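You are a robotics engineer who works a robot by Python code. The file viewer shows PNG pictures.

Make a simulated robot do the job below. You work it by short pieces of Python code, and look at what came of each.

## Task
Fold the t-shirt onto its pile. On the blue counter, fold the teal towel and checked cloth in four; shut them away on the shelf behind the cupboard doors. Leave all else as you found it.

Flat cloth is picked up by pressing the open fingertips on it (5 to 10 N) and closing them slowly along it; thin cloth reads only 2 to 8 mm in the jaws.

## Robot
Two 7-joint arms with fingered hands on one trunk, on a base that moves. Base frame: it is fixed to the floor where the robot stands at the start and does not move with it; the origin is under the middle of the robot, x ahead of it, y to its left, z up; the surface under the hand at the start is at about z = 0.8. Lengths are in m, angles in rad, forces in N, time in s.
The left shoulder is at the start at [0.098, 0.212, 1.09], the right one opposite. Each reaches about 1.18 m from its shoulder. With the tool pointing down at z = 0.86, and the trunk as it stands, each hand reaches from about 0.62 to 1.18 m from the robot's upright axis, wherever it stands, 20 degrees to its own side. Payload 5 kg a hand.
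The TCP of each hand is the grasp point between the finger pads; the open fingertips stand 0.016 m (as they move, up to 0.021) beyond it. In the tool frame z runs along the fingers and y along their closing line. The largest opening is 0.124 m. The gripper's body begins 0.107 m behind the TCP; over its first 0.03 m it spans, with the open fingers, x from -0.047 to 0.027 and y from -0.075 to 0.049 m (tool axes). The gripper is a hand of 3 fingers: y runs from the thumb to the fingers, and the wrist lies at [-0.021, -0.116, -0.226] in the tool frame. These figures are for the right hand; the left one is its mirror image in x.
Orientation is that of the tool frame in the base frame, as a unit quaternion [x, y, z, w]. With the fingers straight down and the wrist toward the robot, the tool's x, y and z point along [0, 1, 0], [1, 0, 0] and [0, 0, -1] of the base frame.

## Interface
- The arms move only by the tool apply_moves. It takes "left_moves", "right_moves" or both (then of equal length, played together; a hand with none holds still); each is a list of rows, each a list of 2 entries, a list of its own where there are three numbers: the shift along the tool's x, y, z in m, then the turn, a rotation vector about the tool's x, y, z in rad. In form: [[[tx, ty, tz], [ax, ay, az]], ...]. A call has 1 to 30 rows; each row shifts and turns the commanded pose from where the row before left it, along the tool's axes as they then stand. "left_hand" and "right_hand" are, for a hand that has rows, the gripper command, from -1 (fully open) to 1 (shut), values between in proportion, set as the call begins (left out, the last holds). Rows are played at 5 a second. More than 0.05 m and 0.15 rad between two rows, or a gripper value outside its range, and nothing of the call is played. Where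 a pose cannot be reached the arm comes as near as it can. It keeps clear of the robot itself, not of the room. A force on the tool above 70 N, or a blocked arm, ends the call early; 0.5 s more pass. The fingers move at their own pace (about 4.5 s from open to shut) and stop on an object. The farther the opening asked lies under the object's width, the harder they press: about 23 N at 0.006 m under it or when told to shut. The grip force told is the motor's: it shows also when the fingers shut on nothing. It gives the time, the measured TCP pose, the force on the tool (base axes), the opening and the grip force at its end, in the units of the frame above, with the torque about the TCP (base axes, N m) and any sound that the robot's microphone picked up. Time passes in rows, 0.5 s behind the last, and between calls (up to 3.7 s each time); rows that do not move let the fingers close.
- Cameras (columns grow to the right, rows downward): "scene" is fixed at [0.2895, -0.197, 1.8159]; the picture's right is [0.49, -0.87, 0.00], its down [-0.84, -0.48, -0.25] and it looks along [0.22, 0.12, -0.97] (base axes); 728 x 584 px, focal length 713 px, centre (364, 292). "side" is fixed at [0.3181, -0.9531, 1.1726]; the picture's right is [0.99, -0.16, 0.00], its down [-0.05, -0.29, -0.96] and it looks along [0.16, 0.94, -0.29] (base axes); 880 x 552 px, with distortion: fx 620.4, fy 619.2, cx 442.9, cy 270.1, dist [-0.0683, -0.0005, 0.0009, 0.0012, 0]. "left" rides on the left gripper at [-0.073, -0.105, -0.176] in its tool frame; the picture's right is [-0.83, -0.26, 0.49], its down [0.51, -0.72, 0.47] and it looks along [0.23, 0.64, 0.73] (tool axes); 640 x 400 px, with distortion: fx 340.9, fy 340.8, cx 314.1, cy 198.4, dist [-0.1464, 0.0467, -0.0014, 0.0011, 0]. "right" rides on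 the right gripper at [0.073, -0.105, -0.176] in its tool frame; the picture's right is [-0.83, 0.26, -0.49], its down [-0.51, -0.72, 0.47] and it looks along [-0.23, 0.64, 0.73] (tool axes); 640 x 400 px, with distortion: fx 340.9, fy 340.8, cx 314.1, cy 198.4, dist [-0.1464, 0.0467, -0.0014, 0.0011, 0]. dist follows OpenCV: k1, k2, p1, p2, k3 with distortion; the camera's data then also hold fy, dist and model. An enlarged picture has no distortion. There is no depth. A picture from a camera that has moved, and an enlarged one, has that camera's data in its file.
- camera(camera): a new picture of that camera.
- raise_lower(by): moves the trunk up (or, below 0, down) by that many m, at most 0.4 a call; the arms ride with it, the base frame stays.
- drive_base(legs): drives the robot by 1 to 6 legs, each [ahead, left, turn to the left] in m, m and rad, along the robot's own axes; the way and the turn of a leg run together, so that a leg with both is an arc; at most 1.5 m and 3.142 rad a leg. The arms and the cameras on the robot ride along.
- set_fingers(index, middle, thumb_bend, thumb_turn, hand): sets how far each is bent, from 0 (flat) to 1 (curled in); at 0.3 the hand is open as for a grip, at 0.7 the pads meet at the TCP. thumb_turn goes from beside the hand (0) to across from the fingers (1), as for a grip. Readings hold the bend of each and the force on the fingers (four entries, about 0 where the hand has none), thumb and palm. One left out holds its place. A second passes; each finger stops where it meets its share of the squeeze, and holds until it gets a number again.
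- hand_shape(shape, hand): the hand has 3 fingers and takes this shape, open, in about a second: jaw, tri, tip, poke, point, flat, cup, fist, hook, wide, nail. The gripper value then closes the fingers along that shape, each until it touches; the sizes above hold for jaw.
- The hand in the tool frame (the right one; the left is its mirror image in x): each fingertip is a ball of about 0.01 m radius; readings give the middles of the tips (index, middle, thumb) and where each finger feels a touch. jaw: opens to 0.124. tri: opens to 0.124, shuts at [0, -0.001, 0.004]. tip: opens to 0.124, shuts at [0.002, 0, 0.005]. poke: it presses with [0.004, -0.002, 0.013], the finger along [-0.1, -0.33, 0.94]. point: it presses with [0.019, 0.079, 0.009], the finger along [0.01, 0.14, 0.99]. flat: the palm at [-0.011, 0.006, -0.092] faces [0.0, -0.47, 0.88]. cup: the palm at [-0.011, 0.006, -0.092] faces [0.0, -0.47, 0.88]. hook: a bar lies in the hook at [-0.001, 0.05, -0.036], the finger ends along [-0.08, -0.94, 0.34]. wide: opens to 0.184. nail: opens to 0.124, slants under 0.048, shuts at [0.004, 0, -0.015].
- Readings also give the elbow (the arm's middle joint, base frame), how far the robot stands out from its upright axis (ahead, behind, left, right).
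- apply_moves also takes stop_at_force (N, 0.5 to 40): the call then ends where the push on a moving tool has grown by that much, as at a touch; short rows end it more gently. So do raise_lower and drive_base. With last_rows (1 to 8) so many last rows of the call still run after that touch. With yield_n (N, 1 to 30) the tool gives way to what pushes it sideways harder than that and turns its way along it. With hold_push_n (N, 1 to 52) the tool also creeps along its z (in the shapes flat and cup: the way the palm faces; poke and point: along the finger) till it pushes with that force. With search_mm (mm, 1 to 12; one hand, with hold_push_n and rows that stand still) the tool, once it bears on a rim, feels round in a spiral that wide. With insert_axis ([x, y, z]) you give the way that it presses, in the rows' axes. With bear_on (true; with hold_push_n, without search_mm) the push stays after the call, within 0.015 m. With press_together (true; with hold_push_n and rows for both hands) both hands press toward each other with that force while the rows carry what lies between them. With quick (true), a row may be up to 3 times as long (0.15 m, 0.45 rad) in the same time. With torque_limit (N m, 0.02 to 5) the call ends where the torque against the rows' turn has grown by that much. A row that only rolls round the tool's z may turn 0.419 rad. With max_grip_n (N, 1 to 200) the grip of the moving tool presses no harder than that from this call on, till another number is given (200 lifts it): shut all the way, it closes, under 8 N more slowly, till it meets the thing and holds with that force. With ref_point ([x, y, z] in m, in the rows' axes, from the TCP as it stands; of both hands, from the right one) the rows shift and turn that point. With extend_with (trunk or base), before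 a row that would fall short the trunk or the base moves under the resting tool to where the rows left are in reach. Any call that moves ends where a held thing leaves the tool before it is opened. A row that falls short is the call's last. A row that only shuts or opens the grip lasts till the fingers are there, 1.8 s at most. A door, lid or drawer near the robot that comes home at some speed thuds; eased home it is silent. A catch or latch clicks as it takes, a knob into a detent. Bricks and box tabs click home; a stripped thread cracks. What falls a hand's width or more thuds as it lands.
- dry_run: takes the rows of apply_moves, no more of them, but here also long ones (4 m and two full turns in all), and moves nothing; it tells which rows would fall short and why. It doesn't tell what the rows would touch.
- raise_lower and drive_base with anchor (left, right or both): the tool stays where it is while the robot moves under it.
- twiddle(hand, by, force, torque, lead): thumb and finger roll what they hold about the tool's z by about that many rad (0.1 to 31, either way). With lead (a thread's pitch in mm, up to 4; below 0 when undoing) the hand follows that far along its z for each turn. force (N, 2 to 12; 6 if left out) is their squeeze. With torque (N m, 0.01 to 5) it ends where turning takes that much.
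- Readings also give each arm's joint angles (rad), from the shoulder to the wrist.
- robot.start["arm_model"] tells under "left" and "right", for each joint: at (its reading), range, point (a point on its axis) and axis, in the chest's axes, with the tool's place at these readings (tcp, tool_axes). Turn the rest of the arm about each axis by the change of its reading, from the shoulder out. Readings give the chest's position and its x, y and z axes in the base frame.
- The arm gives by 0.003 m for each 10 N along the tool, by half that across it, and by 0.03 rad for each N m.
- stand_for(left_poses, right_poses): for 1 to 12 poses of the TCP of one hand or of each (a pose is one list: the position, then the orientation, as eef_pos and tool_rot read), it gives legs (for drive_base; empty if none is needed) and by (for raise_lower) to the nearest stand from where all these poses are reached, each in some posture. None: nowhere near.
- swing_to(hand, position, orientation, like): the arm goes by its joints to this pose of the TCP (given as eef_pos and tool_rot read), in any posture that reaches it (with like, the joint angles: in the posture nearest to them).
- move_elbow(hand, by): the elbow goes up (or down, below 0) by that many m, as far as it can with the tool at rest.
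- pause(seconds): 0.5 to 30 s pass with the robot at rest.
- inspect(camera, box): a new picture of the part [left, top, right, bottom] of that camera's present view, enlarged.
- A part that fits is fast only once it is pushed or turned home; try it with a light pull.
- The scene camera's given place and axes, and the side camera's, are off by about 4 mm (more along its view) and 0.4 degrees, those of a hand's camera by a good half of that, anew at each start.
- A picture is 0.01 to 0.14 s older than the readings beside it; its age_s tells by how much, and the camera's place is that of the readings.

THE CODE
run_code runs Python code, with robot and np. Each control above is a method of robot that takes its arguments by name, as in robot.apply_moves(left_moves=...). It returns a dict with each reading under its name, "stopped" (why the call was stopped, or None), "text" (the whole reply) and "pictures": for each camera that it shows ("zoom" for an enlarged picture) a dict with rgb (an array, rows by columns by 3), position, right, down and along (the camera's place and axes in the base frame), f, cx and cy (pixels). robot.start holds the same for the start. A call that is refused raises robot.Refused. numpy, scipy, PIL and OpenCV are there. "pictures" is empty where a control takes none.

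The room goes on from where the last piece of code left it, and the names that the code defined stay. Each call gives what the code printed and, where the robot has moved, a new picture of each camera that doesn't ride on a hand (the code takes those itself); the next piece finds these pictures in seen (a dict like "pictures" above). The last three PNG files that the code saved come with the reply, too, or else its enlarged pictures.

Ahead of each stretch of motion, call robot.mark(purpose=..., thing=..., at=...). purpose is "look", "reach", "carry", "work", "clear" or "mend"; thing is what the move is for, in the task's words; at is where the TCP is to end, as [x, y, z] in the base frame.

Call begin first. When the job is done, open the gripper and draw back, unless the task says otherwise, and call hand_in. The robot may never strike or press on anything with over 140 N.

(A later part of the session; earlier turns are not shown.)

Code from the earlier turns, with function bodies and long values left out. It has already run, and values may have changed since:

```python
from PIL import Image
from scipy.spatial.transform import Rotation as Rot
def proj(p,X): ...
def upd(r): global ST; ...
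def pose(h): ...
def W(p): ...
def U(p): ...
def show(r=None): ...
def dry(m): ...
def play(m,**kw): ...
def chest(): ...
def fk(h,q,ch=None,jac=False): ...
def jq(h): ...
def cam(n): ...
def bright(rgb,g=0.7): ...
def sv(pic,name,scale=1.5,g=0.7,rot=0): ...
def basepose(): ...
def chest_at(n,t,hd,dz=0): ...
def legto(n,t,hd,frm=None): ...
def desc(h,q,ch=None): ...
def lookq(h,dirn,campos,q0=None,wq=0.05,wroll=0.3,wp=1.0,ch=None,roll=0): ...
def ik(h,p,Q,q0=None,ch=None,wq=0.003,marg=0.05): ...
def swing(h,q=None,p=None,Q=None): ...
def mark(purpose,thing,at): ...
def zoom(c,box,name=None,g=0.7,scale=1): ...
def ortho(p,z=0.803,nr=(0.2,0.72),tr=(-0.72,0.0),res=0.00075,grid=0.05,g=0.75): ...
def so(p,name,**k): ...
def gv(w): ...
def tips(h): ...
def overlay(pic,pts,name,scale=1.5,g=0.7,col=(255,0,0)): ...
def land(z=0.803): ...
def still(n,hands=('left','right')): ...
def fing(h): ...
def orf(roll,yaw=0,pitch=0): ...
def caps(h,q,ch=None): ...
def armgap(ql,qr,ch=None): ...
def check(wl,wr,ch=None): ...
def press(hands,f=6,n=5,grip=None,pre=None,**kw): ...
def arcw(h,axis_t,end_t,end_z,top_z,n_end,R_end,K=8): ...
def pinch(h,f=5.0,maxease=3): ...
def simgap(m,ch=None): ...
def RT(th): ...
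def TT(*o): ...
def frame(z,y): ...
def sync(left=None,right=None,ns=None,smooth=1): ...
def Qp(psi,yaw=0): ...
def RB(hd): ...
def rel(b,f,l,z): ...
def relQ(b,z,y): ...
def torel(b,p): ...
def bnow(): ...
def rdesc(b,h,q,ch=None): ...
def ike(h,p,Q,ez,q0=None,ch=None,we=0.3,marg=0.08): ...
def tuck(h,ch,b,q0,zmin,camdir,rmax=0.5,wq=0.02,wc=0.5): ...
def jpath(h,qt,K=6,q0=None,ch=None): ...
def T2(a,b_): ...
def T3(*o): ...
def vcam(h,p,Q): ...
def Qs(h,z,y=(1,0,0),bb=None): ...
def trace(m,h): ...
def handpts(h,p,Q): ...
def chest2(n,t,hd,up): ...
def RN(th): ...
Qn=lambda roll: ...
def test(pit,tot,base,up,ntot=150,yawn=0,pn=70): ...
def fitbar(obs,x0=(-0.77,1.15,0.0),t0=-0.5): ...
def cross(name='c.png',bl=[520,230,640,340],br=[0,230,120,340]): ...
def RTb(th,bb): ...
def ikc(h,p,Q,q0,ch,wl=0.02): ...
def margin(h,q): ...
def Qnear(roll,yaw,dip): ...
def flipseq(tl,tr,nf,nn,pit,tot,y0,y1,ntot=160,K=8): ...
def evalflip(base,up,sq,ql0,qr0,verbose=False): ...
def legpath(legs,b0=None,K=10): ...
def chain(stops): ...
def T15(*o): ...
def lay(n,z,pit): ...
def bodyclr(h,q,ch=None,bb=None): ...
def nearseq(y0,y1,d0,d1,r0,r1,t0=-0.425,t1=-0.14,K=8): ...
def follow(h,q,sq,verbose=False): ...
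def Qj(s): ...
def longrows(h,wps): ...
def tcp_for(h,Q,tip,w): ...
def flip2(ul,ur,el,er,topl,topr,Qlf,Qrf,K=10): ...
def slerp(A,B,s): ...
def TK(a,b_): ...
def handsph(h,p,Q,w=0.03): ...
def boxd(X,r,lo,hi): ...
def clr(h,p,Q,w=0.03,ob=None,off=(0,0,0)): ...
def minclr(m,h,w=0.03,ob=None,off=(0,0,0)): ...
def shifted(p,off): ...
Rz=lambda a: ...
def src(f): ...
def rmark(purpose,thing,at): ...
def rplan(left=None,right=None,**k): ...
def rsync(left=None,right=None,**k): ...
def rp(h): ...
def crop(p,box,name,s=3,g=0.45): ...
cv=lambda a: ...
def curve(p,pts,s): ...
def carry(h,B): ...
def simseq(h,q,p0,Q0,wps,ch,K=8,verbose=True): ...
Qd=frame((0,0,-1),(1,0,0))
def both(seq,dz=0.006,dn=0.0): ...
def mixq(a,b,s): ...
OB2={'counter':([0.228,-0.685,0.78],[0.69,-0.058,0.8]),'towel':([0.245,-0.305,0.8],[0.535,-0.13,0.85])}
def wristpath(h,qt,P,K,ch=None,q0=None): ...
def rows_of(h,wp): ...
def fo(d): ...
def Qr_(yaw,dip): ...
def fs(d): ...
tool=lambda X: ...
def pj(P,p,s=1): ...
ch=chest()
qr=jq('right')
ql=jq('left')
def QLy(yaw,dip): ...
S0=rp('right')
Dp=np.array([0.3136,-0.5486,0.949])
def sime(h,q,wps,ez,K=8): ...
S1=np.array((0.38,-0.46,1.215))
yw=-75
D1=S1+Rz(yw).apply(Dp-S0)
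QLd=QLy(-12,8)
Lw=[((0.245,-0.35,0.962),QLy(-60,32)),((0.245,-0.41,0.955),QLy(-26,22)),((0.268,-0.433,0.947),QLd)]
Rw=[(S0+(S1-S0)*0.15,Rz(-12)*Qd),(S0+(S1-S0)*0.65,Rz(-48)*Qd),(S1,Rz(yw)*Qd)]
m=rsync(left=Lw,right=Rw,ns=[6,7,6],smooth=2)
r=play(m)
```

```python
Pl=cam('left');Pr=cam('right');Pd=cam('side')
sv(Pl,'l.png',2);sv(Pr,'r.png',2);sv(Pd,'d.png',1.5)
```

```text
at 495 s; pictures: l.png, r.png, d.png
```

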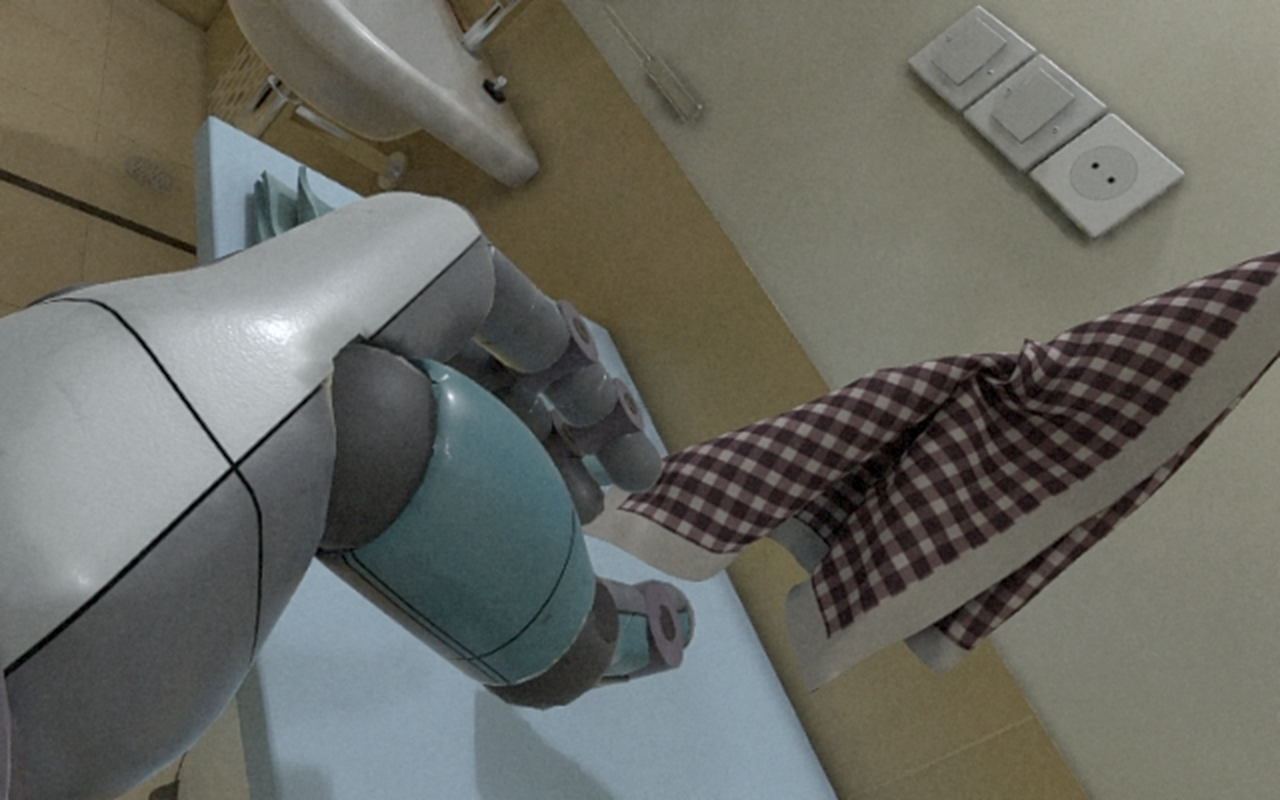

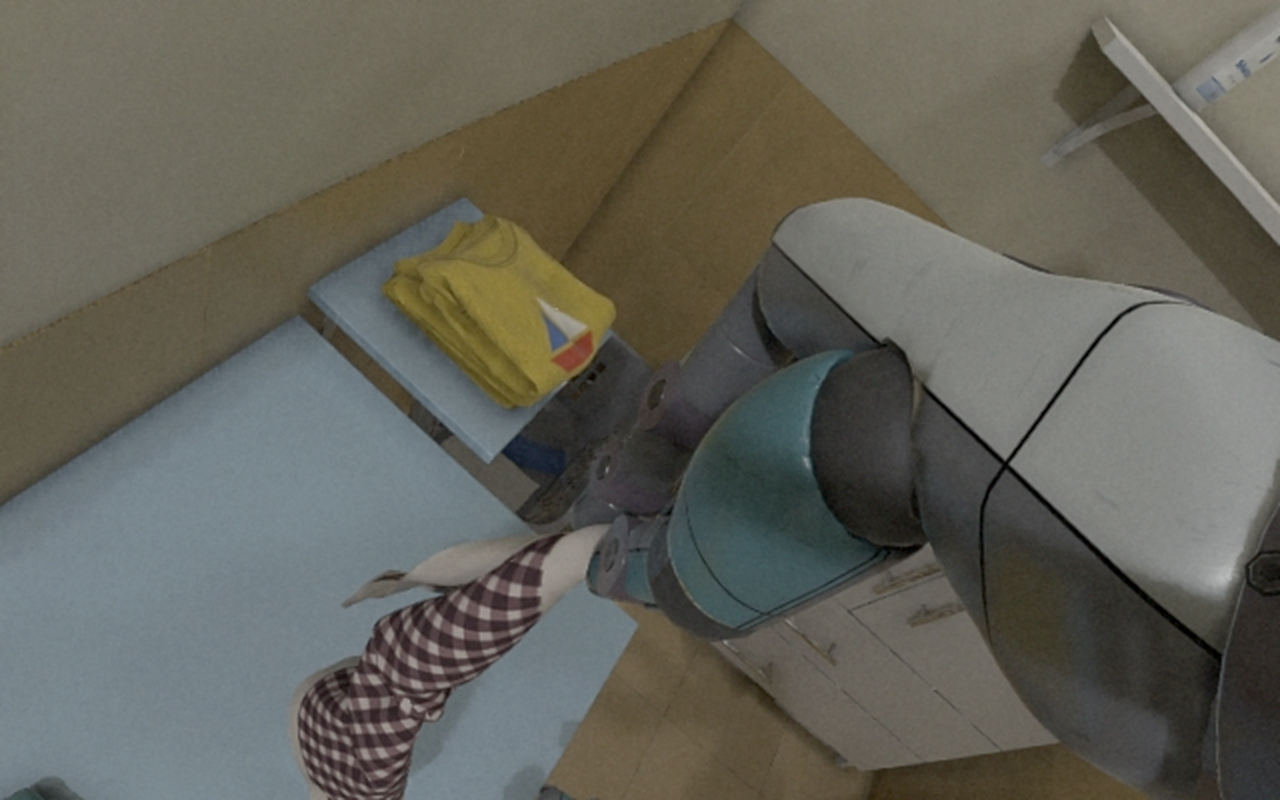

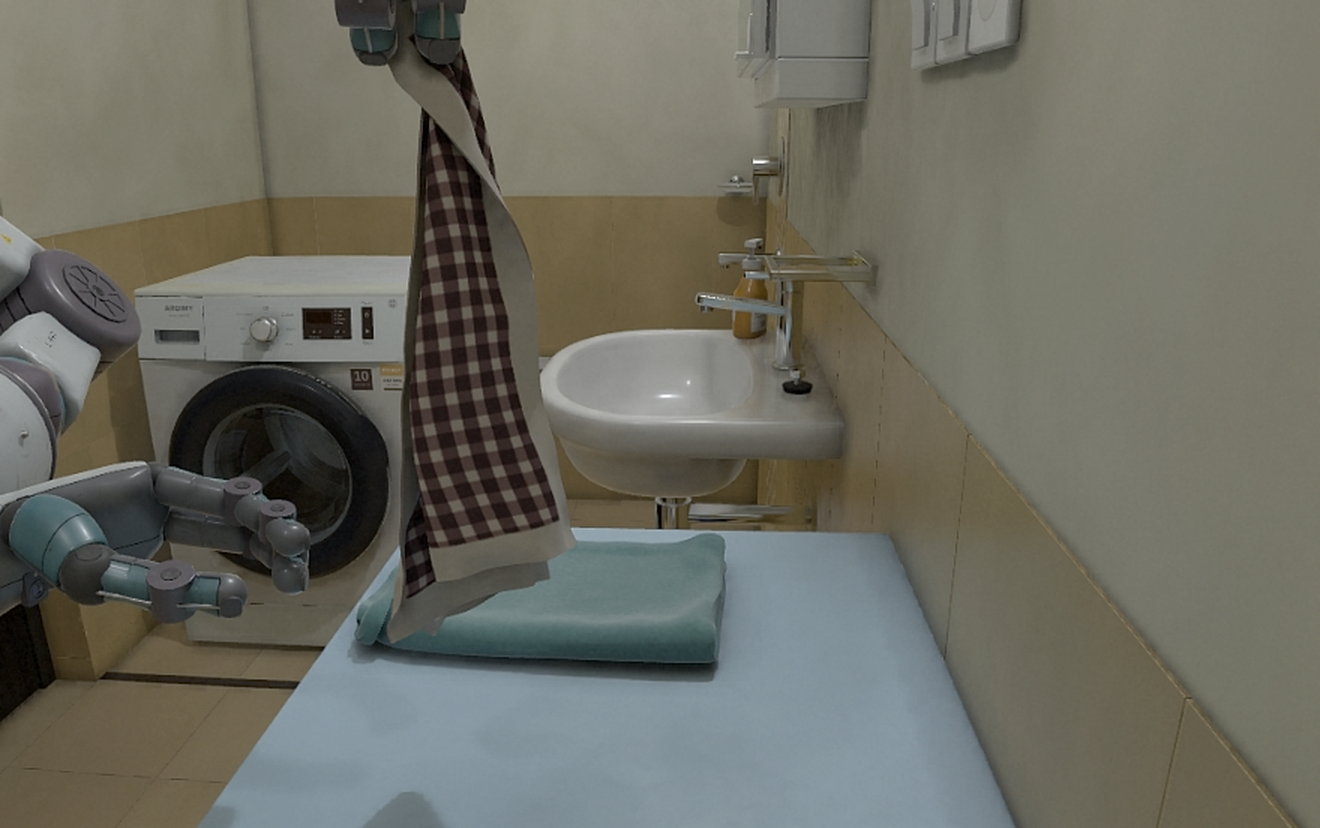

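```python
r=upd(robot.pause(seconds=2))
Pl2=cam('left');Pr2=cam('right');Pd2=cam('side')
sv(Pl2,'l.png',2);sv(Pr2,'r.png',2);sv(Pd2,'d.png',1.5)
```

```text
at 499 s; pictures: scene, side, l.png, r.png, d.png
```

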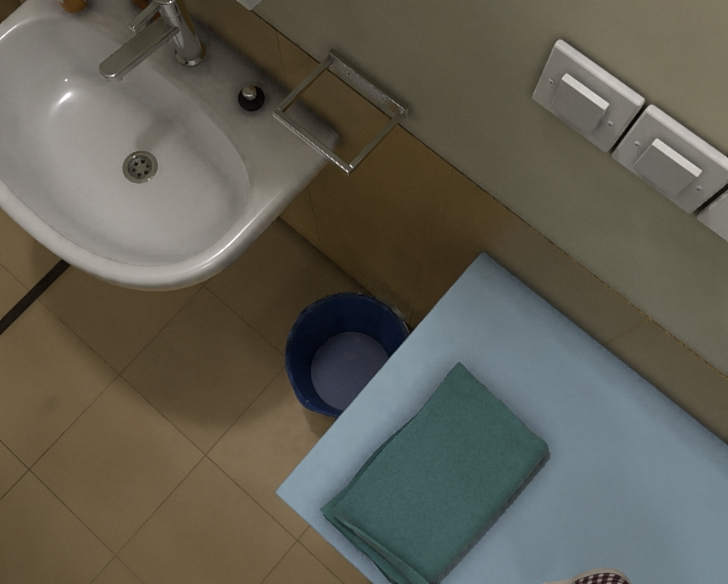

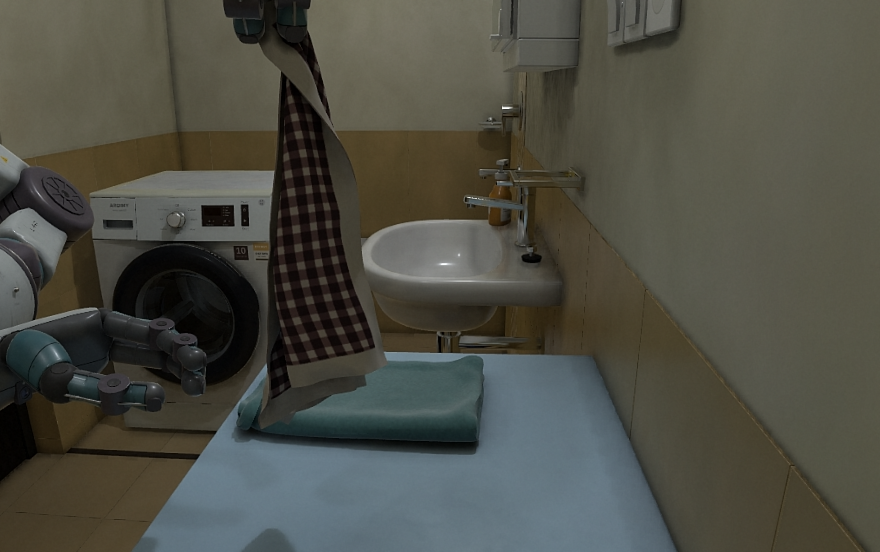

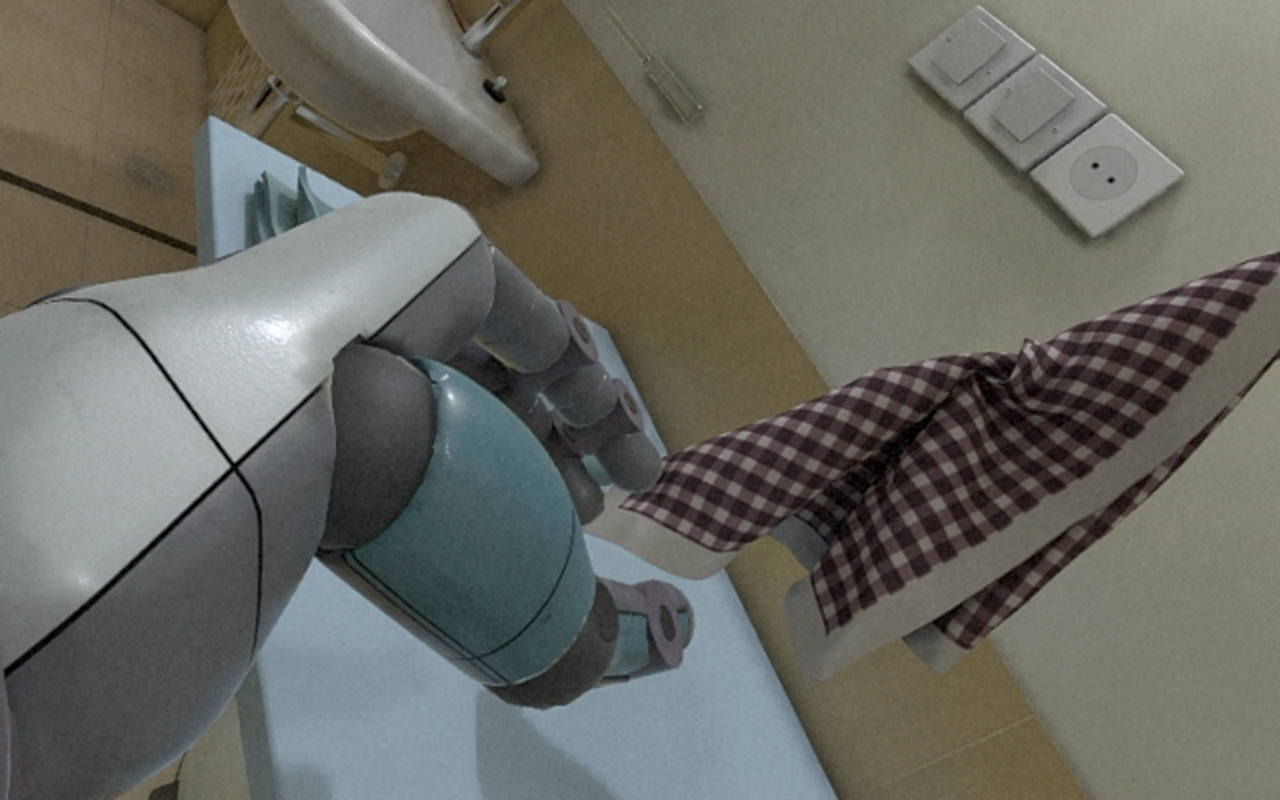

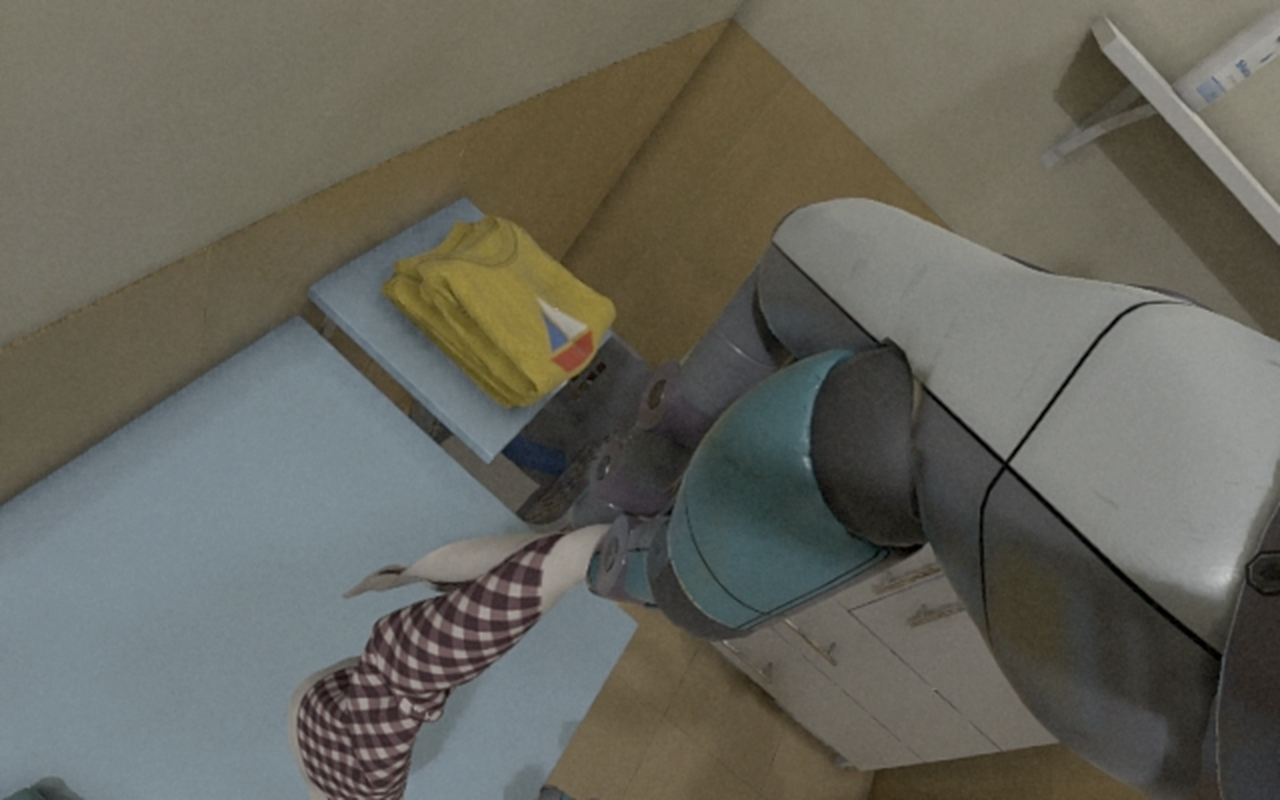

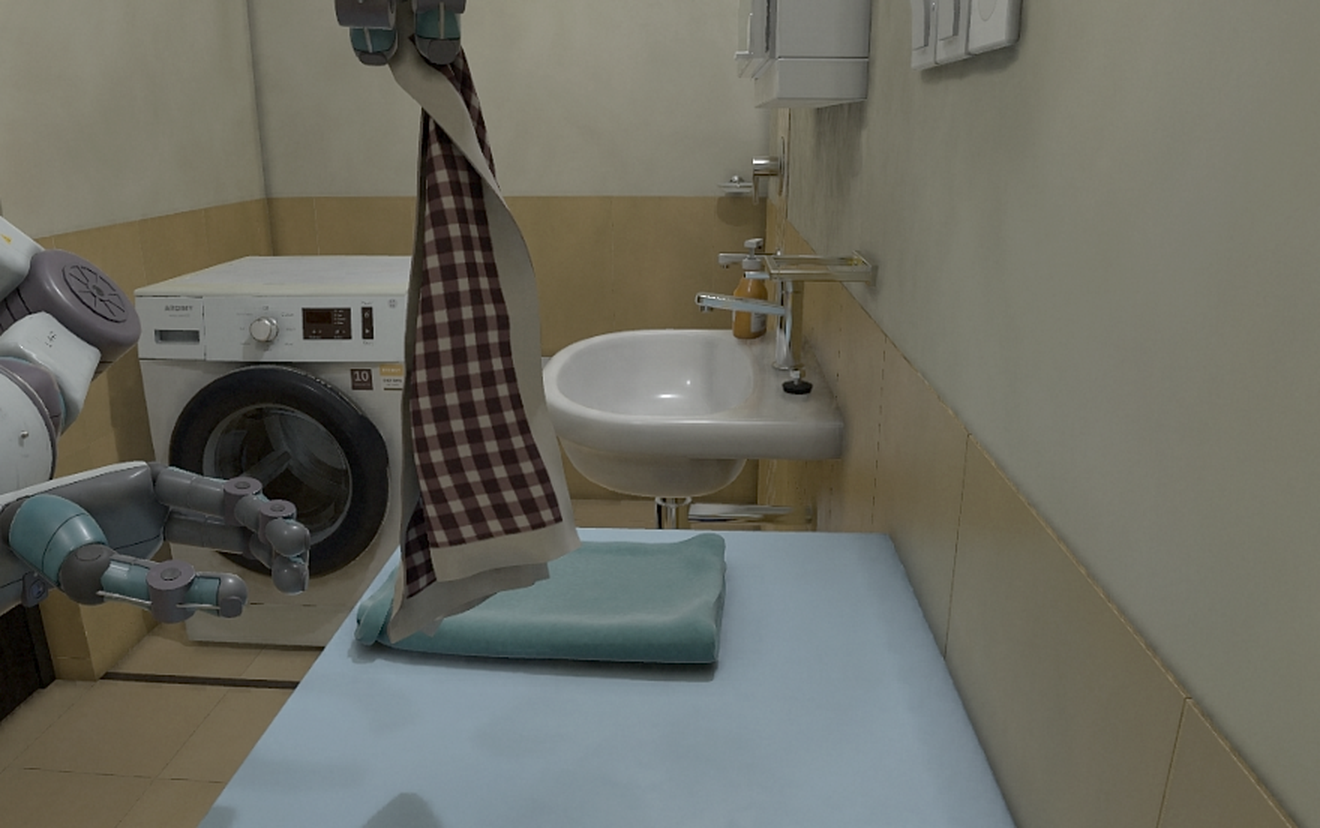

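```python
zl=zoom('left',[340,230,540,360],'zl.png',0.55,2)
zd=zoom('side',[90,300,390,450],'zd.png',0.55,1.5)
for tp in tips('left'): print(U(tp),'side',pj(zd,U(tp),1.5).round())
```

```text
[ 0.2792 -0.4106  0.953 ] side [490. 334.]
[ 0.2756 -0.4085  0.9298] side [490. 436.]
[ 0.2641 -0.4605  0.946 ] side [293. 489.]
at 499 s; pictures: zl.png, zd.png
```

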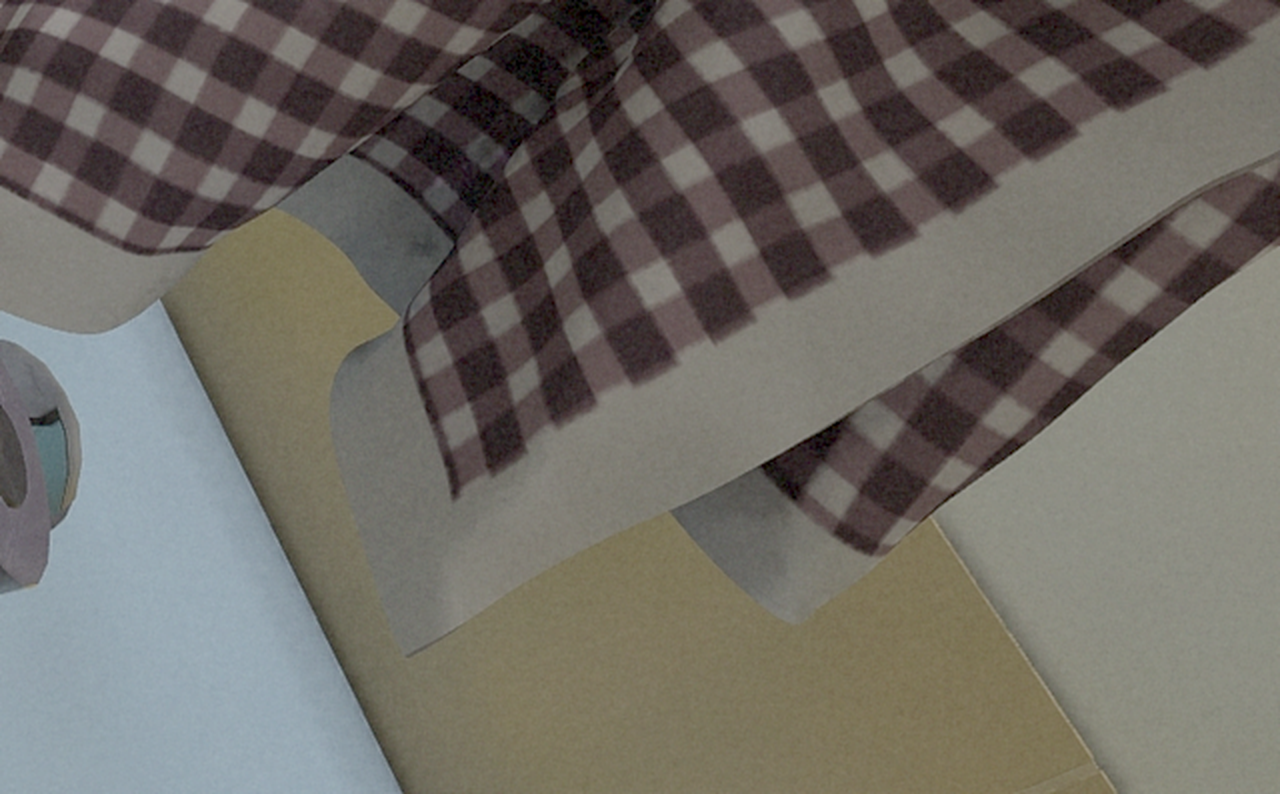

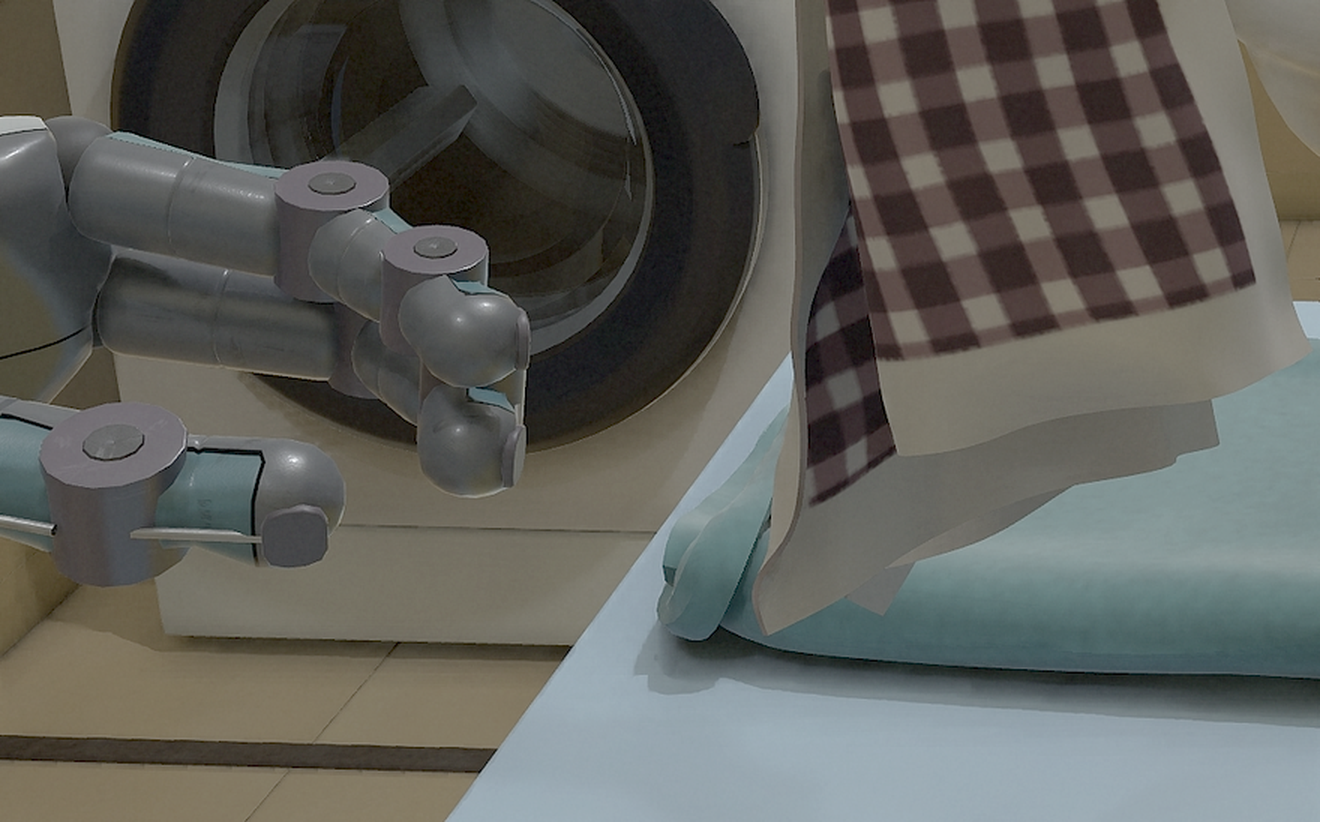

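```python
def T2(a,b): 
    x,e=TT((zl,a[0]/2,a[1]/2),(zd,b[0]/1.5,b[1]/1.5));return x.round(4),e
print('D tip',T2((408,657),(767,635)))
print('D pattern',T2((455,499),(812,505)))
print('A fold bottom',T2((795,624),(900,455)))
print('A fold pattern',T2((878,555),(878,358)))
# search matches along hems
def best(a,line):
    c=[(T2(a,np.array(line[i])*(1-u)+np.array(line[i+1])*u),i+u) for i in range(len(line)-1) for u in np.linspace(0,1,21)]
    return min(c,key=lambda x:x[0][1][0])
low=[(767,635),(845,597),(890,567),(1070,487),(1175,462)]
for a in ((375,560),(345,480),(330,410),(345,358)): print('lower hem',a,best(a,low))
edge=[(767,635),(757,590),(797,500),(803,380),(797,280),(800,100),(797,0)]
for a in ((540,575),(675,510),(850,410),(1050,290),(1250,170)): print('long hem',a,best(a,edge))
pl=[(812,505),(850,480),(893,450)]
for a in ((430,420),(410,360),(405,325)): print('pattern line',a,best(a,pl))
```

```text
D tip (array([ 0.3614, -0.4958,  0.9437]), [0.0031, 0.0031])
D pattern (array([ 0.3653, -0.4804,  0.9594]), [0.0033, 0.0033])
A fold bottom (array([ 0.3908, -0.5129,  0.9863]), [0.0034, 0.0034])
A fold pattern (array([ 0.3874, -0.5096,  1.0012]), [0.0037, 0.0037])
lower hem (375, 560) ((array([ 0.3755, -0.4802,  0.9437]), [0.0001, 0.0001]), np.float64(1.9))
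lower hem (345, 480) ((array([ 0.3838, -0.4676,  0.9425]), [0.0001, 0.0001]), np.float64(2.35))
lower hem (330, 410) ((array([ 0.3937, -0.4559,  0.9425]), [0.0, 0.0]), np.float64(2.75))
lower hem (345, 358) ((array([ 0.4078, -0.4478,  0.9445]), [0.0001, 0.0001]), np.float64(3.4))
long hem (540, 575) ((array([ 0.3663, -0.4922,  0.9674]), [0.0, 0.0]), np.float64(2.2))
long hem (675, 510) ((array([ 0.3687, -0.4925,  0.9875]), [0.0001, 0.0001]), np.float64(3.15))
long hem (850, 410) ((array([ 0.3699, -0.4912,  1.014 ]), [0.0001, 0.0001]), np.float64(4.4))
long hem (1050, 290) ((array([ 0.3716, -0.4892,  1.0429]), [0.0001, 0.0001]), np.float64(5.7))
long hem (1250, 170) ((array([ 0.3722, -0.4905,  1.0596]), [0.011, 0.011]), np.float64(6.0))
pattern line (430, 420) ((array([ 0.3749, -0.4675,  0.9608]), [0.0013, 0.0013]), np.float64(2.0))
pattern line (410, 360) ((array([ 0.3735, -0.4603,  0.9603]), [0.0042, 0.0042]), np.float64(2.0))
pattern line (405, 325) ((array([ 0.373 , -0.4566,  0.9607]), [0.0063, 0.0063]), np.float64(2.0))
at 499 s; pictures: none, as the robot has not moved
```

```python
for a in ((583,535),(700,580),(740,545)):
    for b in ((885,615),(912,565),(1218,445),(1178,455)):
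        print(a,b,TT((Pl2,a[0]/2,a[1]/2),(zd,b[0]/1.5,b[1]/1.5)))
Ps=cam('scene');zs=zoom('scene',[520,520,680,584],'zs.png',0.6,1.5)
ql=jq('left');ch=chest()
Pg=np.array([0.366,-0.480,0.957])
for yw in (5,15,25):
    for dip in (0,10):
        for ez in (0.88,1.0):
            q,e=ike('left',W(Pg),QLy(yw,dip),ez,ql,ch,marg=0.03);print(yw,dip,ez,'err %.3f'%e,q.round(2),U(fk('left',q,ch)[2][3]).round(2))
```

```text
(583, 535) (885, 615) (array([ 0.3472, -0.3913,  0.8838]), [0.0026, 0.0026])
(583, 535) (912, 565) (array([ 0.3502, -0.3875,  0.8872]), [0.003, 0.003])
(583, 535) (1218, 445) (array([ 0.4023, -0.3578,  0.8775]), [0.0246, 0.0246])
(583, 535) (1178, 455) (array([ 0.395 , -0.3616,  0.8794]), [0.0222, 0.0222])
(700, 580) (885, 615) (array([ 0.3636, -0.4365,  0.9168]), [0.0074, 0.0074])
(700, 580) (912, 565) (array([ 0.3665, -0.4332,  0.9199]), [0.0024, 0.0024])
(700, 580) (1218, 445) (array([ 0.416 , -0.4131,  0.9155]), [0.0159, 0.0159])
(700, 580) (1178, 455) (array([ 0.4091, -0.4155,  0.9166]), [0.0139, 0.0139])
(740, 545) (885, 615) (array([ 0.3669, -0.4373,  0.9302]), [0.0185, 0.0185])
(740, 545) (912, 565) (array([ 0.3701, -0.4337,  0.9331]), [0.0137, 0.0137])
(740, 545) (1218, 445) (array([ 0.4205, -0.4127,  0.9299]), [0.0025, 0.0025])
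(740, 545) (1178, 455) (array([ 0.4135, -0.4153,  0.9308]), [0.0008, 0.0008])
5 0 0.88 err 0.000 [ 0.45 -0.03 -0.73  1.61  1.71  1.4  -0.2 ] [-0.2  -0.35  0.88]
5 0 1.0 err 0.000 [ 0.98  0.25 -1.44  1.61  2.35  1.98  0.08] [-0.01 -0.21  0.99]
5 10 0.88 err 0.000 [ 0.44 -0.06 -0.7   1.68  1.84  1.43 -0.42] [-0.2  -0.36  0.88]
5 10 1.0 err 0.000 [ 0.96  0.25 -1.37  1.68  2.45  1.98 -0.07] [-0.02 -0.2   0.99]
15 0 0.88 err 0.000 [ 0.47 -0.15 -0.68  1.49  1.6   1.52 -0.18] [-0.18 -0.4   0.89]
15 0 1.0 err 0.001 [ 0.83  0.12 -1.21  1.49  2.13  1.98 -0.04] [-0.05 -0.27  0.95]
15 10 0.88 err 0.000 [ 0.47 -0.16 -0.67  1.57  1.74  1.56 -0.38] [-0.18 -0.4   0.89]
15 10 1.0 err 0.001 [ 0.81  0.11 -1.13  1.56  2.21  1.98 -0.19] [-0.06 -0.28  0.95]
25 0 0.88 err 0.000 [ 0.54 -0.22 -0.66  1.36  1.56  1.69 -0.14] [-0.15 -0.43  0.91]
25 0 1.0 err 0.001 [ 0.74 -0.03 -1.    1.36  1.93  1.98 -0.09] [-0.08 -0.34  0.93]
25 10 0.88 err 0.001 [ 0.54 -0.22 -0.66  1.44  1.69  1.72 -0.32] [-0.15 -0.43  0.91]
25 10 1.0 err 0.001 [ 0.72 -0.05 -0.94  1.43  2.    1.98 -0.24] [-0.08 -0.35  0.93]
at 499 s; pictures: zs.png
```

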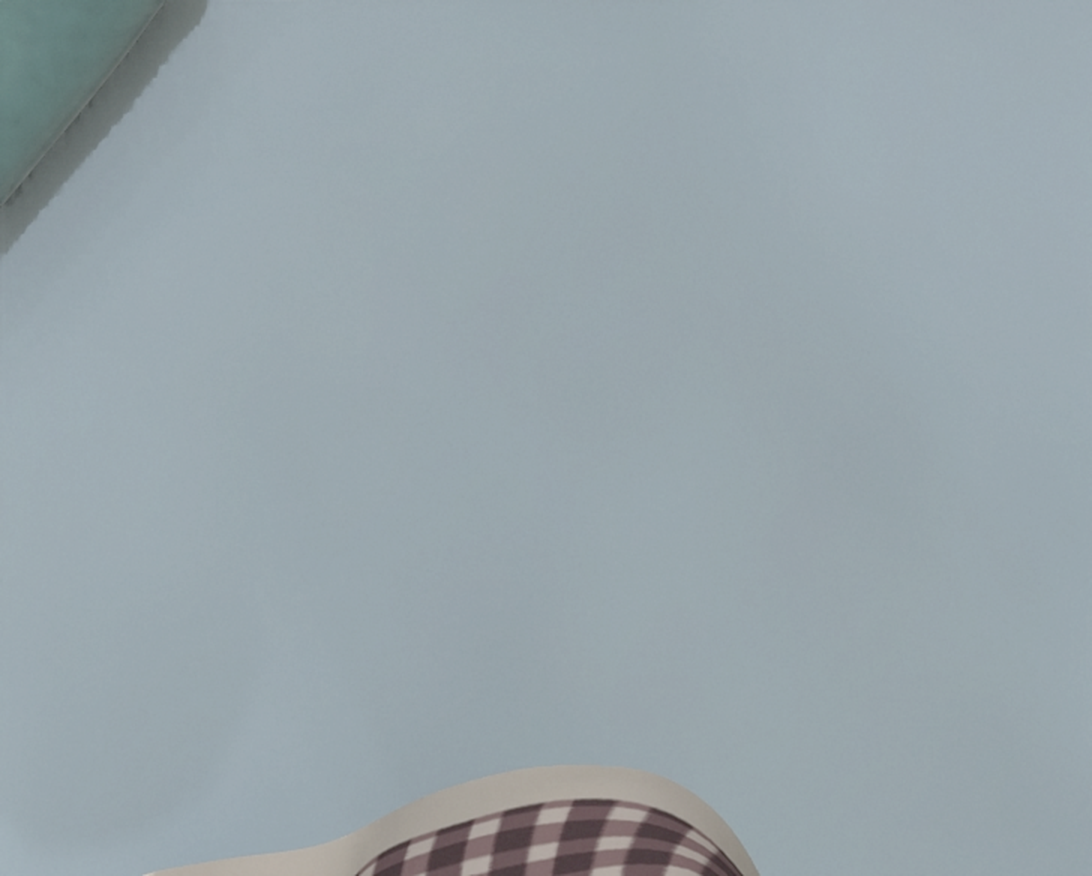

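```python
from PIL import ImageDraw
def circ(P,pts,name,scale=1.5,g=0.55,rad=0.01,extra=[]):
    im=Image.fromarray(bright(P['rgb'],g));im=im.resize((int(im.width*scale),int(im.height*scale)),Image.LANCZOS);d=ImageDraw.Draw(im)
    for col,L,rd in (('red',pts,rad),('yellow',extra,0.002)):
        for p in L:
            uv,dep=proj(P,W(np.array(p,float)));u,v=uv[0]*scale;R=P['f']*rd/dep[0]*scale
            d.ellipse([u-R,v-R,u+R,v+R],outline=col,width=2)
    im.save(name)
circ(zd,[U(t) for t in tips('left')],'zd.png')
QLd=QLy(20,3)
Lw=[((0.29,-0.48,0.952),QLy(6,6)),((0.325,-0.512,0.957),QLd),(Pg,QLd)]
m=rplan(left=Lw,step=0.02,smooth=0.02);print(len(m['left_moves']));r=dry(m)
```

```text
14
every row is in reach
left fingertips at the last pose, as now bent (base frame): [[0.265, -0.517, 0.965], [0.264, -0.518, 0.941], [0.271, -0.569, 0.957]]
at 499 s; pictures: scene, side, zd.png
```

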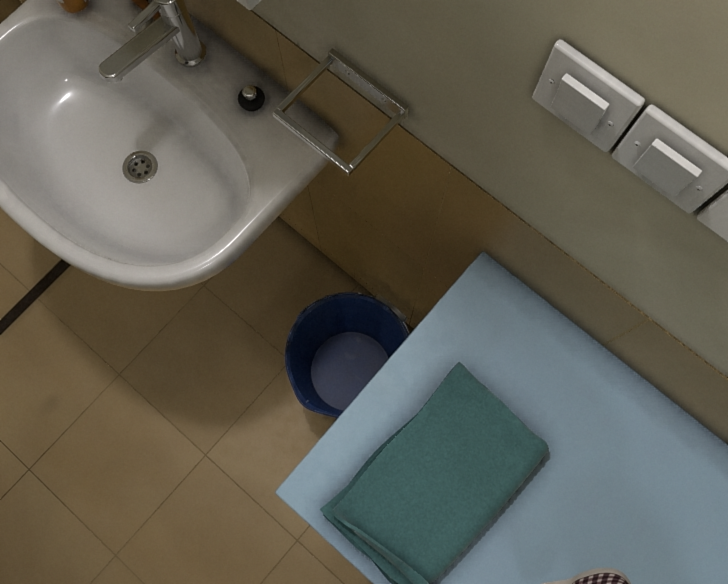

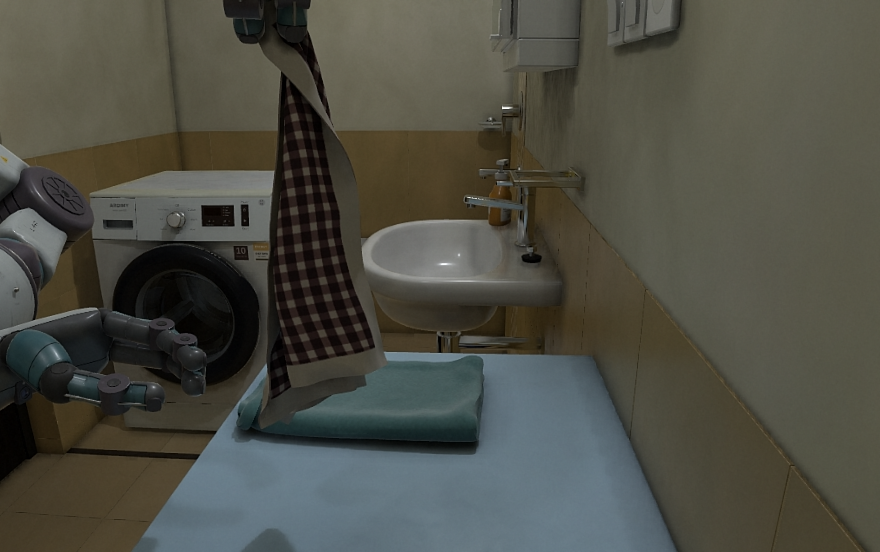

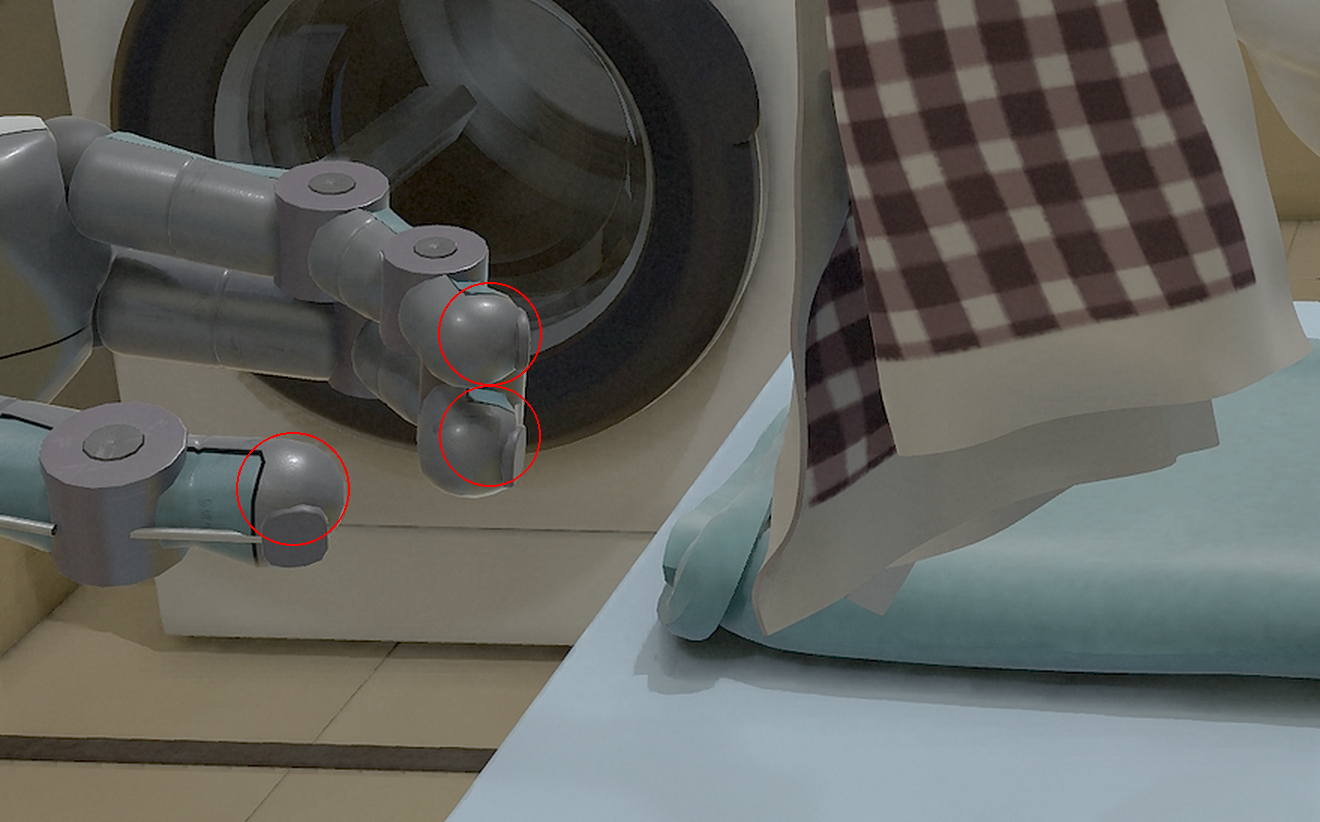

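```python
m=rplan(left=[((0.29,-0.48,0.952),QLy(6,6)),((0.326,-0.511,0.958),QLd)],step=0.02,smooth=0.02)
rmark('reach','checked cloth',Pg)
r=play(m,left_hand=gv(0.038));show(r);print(jq('left').round(2))
Pl=cam('left');zl=zoom('left',[250,180,490,340],'zl.png',0.55,2)
zd=zoom('side',[130,300,400,460]);circ(zd,[U(t) for t in tips('left')],'zd.png')
```

```text
stopped: None | clock 501.5 | sound []
left room [ 0.3256 -0.5112  0.9576] z-ax [ 0.94  0.34 -0.05] y-ax [-0.34  0.94  0.01] F [-0.4 -3.4  4.6] w 0.0381 gf 0.0 elb [-0.11 -0.34  0.92]
right room [ 0.3792 -0.4604  1.2146] z-ax [ 0. -0. -1.] y-ax [ 0.27 -0.96  0.  ] F [0.7 1.  1. ] w 0.0 gf 23.6 elb [ 0.18 -0.77  1.48]
base room [-0.3344 -0.5304] 4.9 chest [-0.32   -0.5314  1.3506] out [0.79, 0.26, 0.29, 0.37]
[ 0.66 -0.02 -1.03  1.49  1.89  1.96 -0.18]
at 502 s; pictures: scene, side, zl.png, zd.png
```

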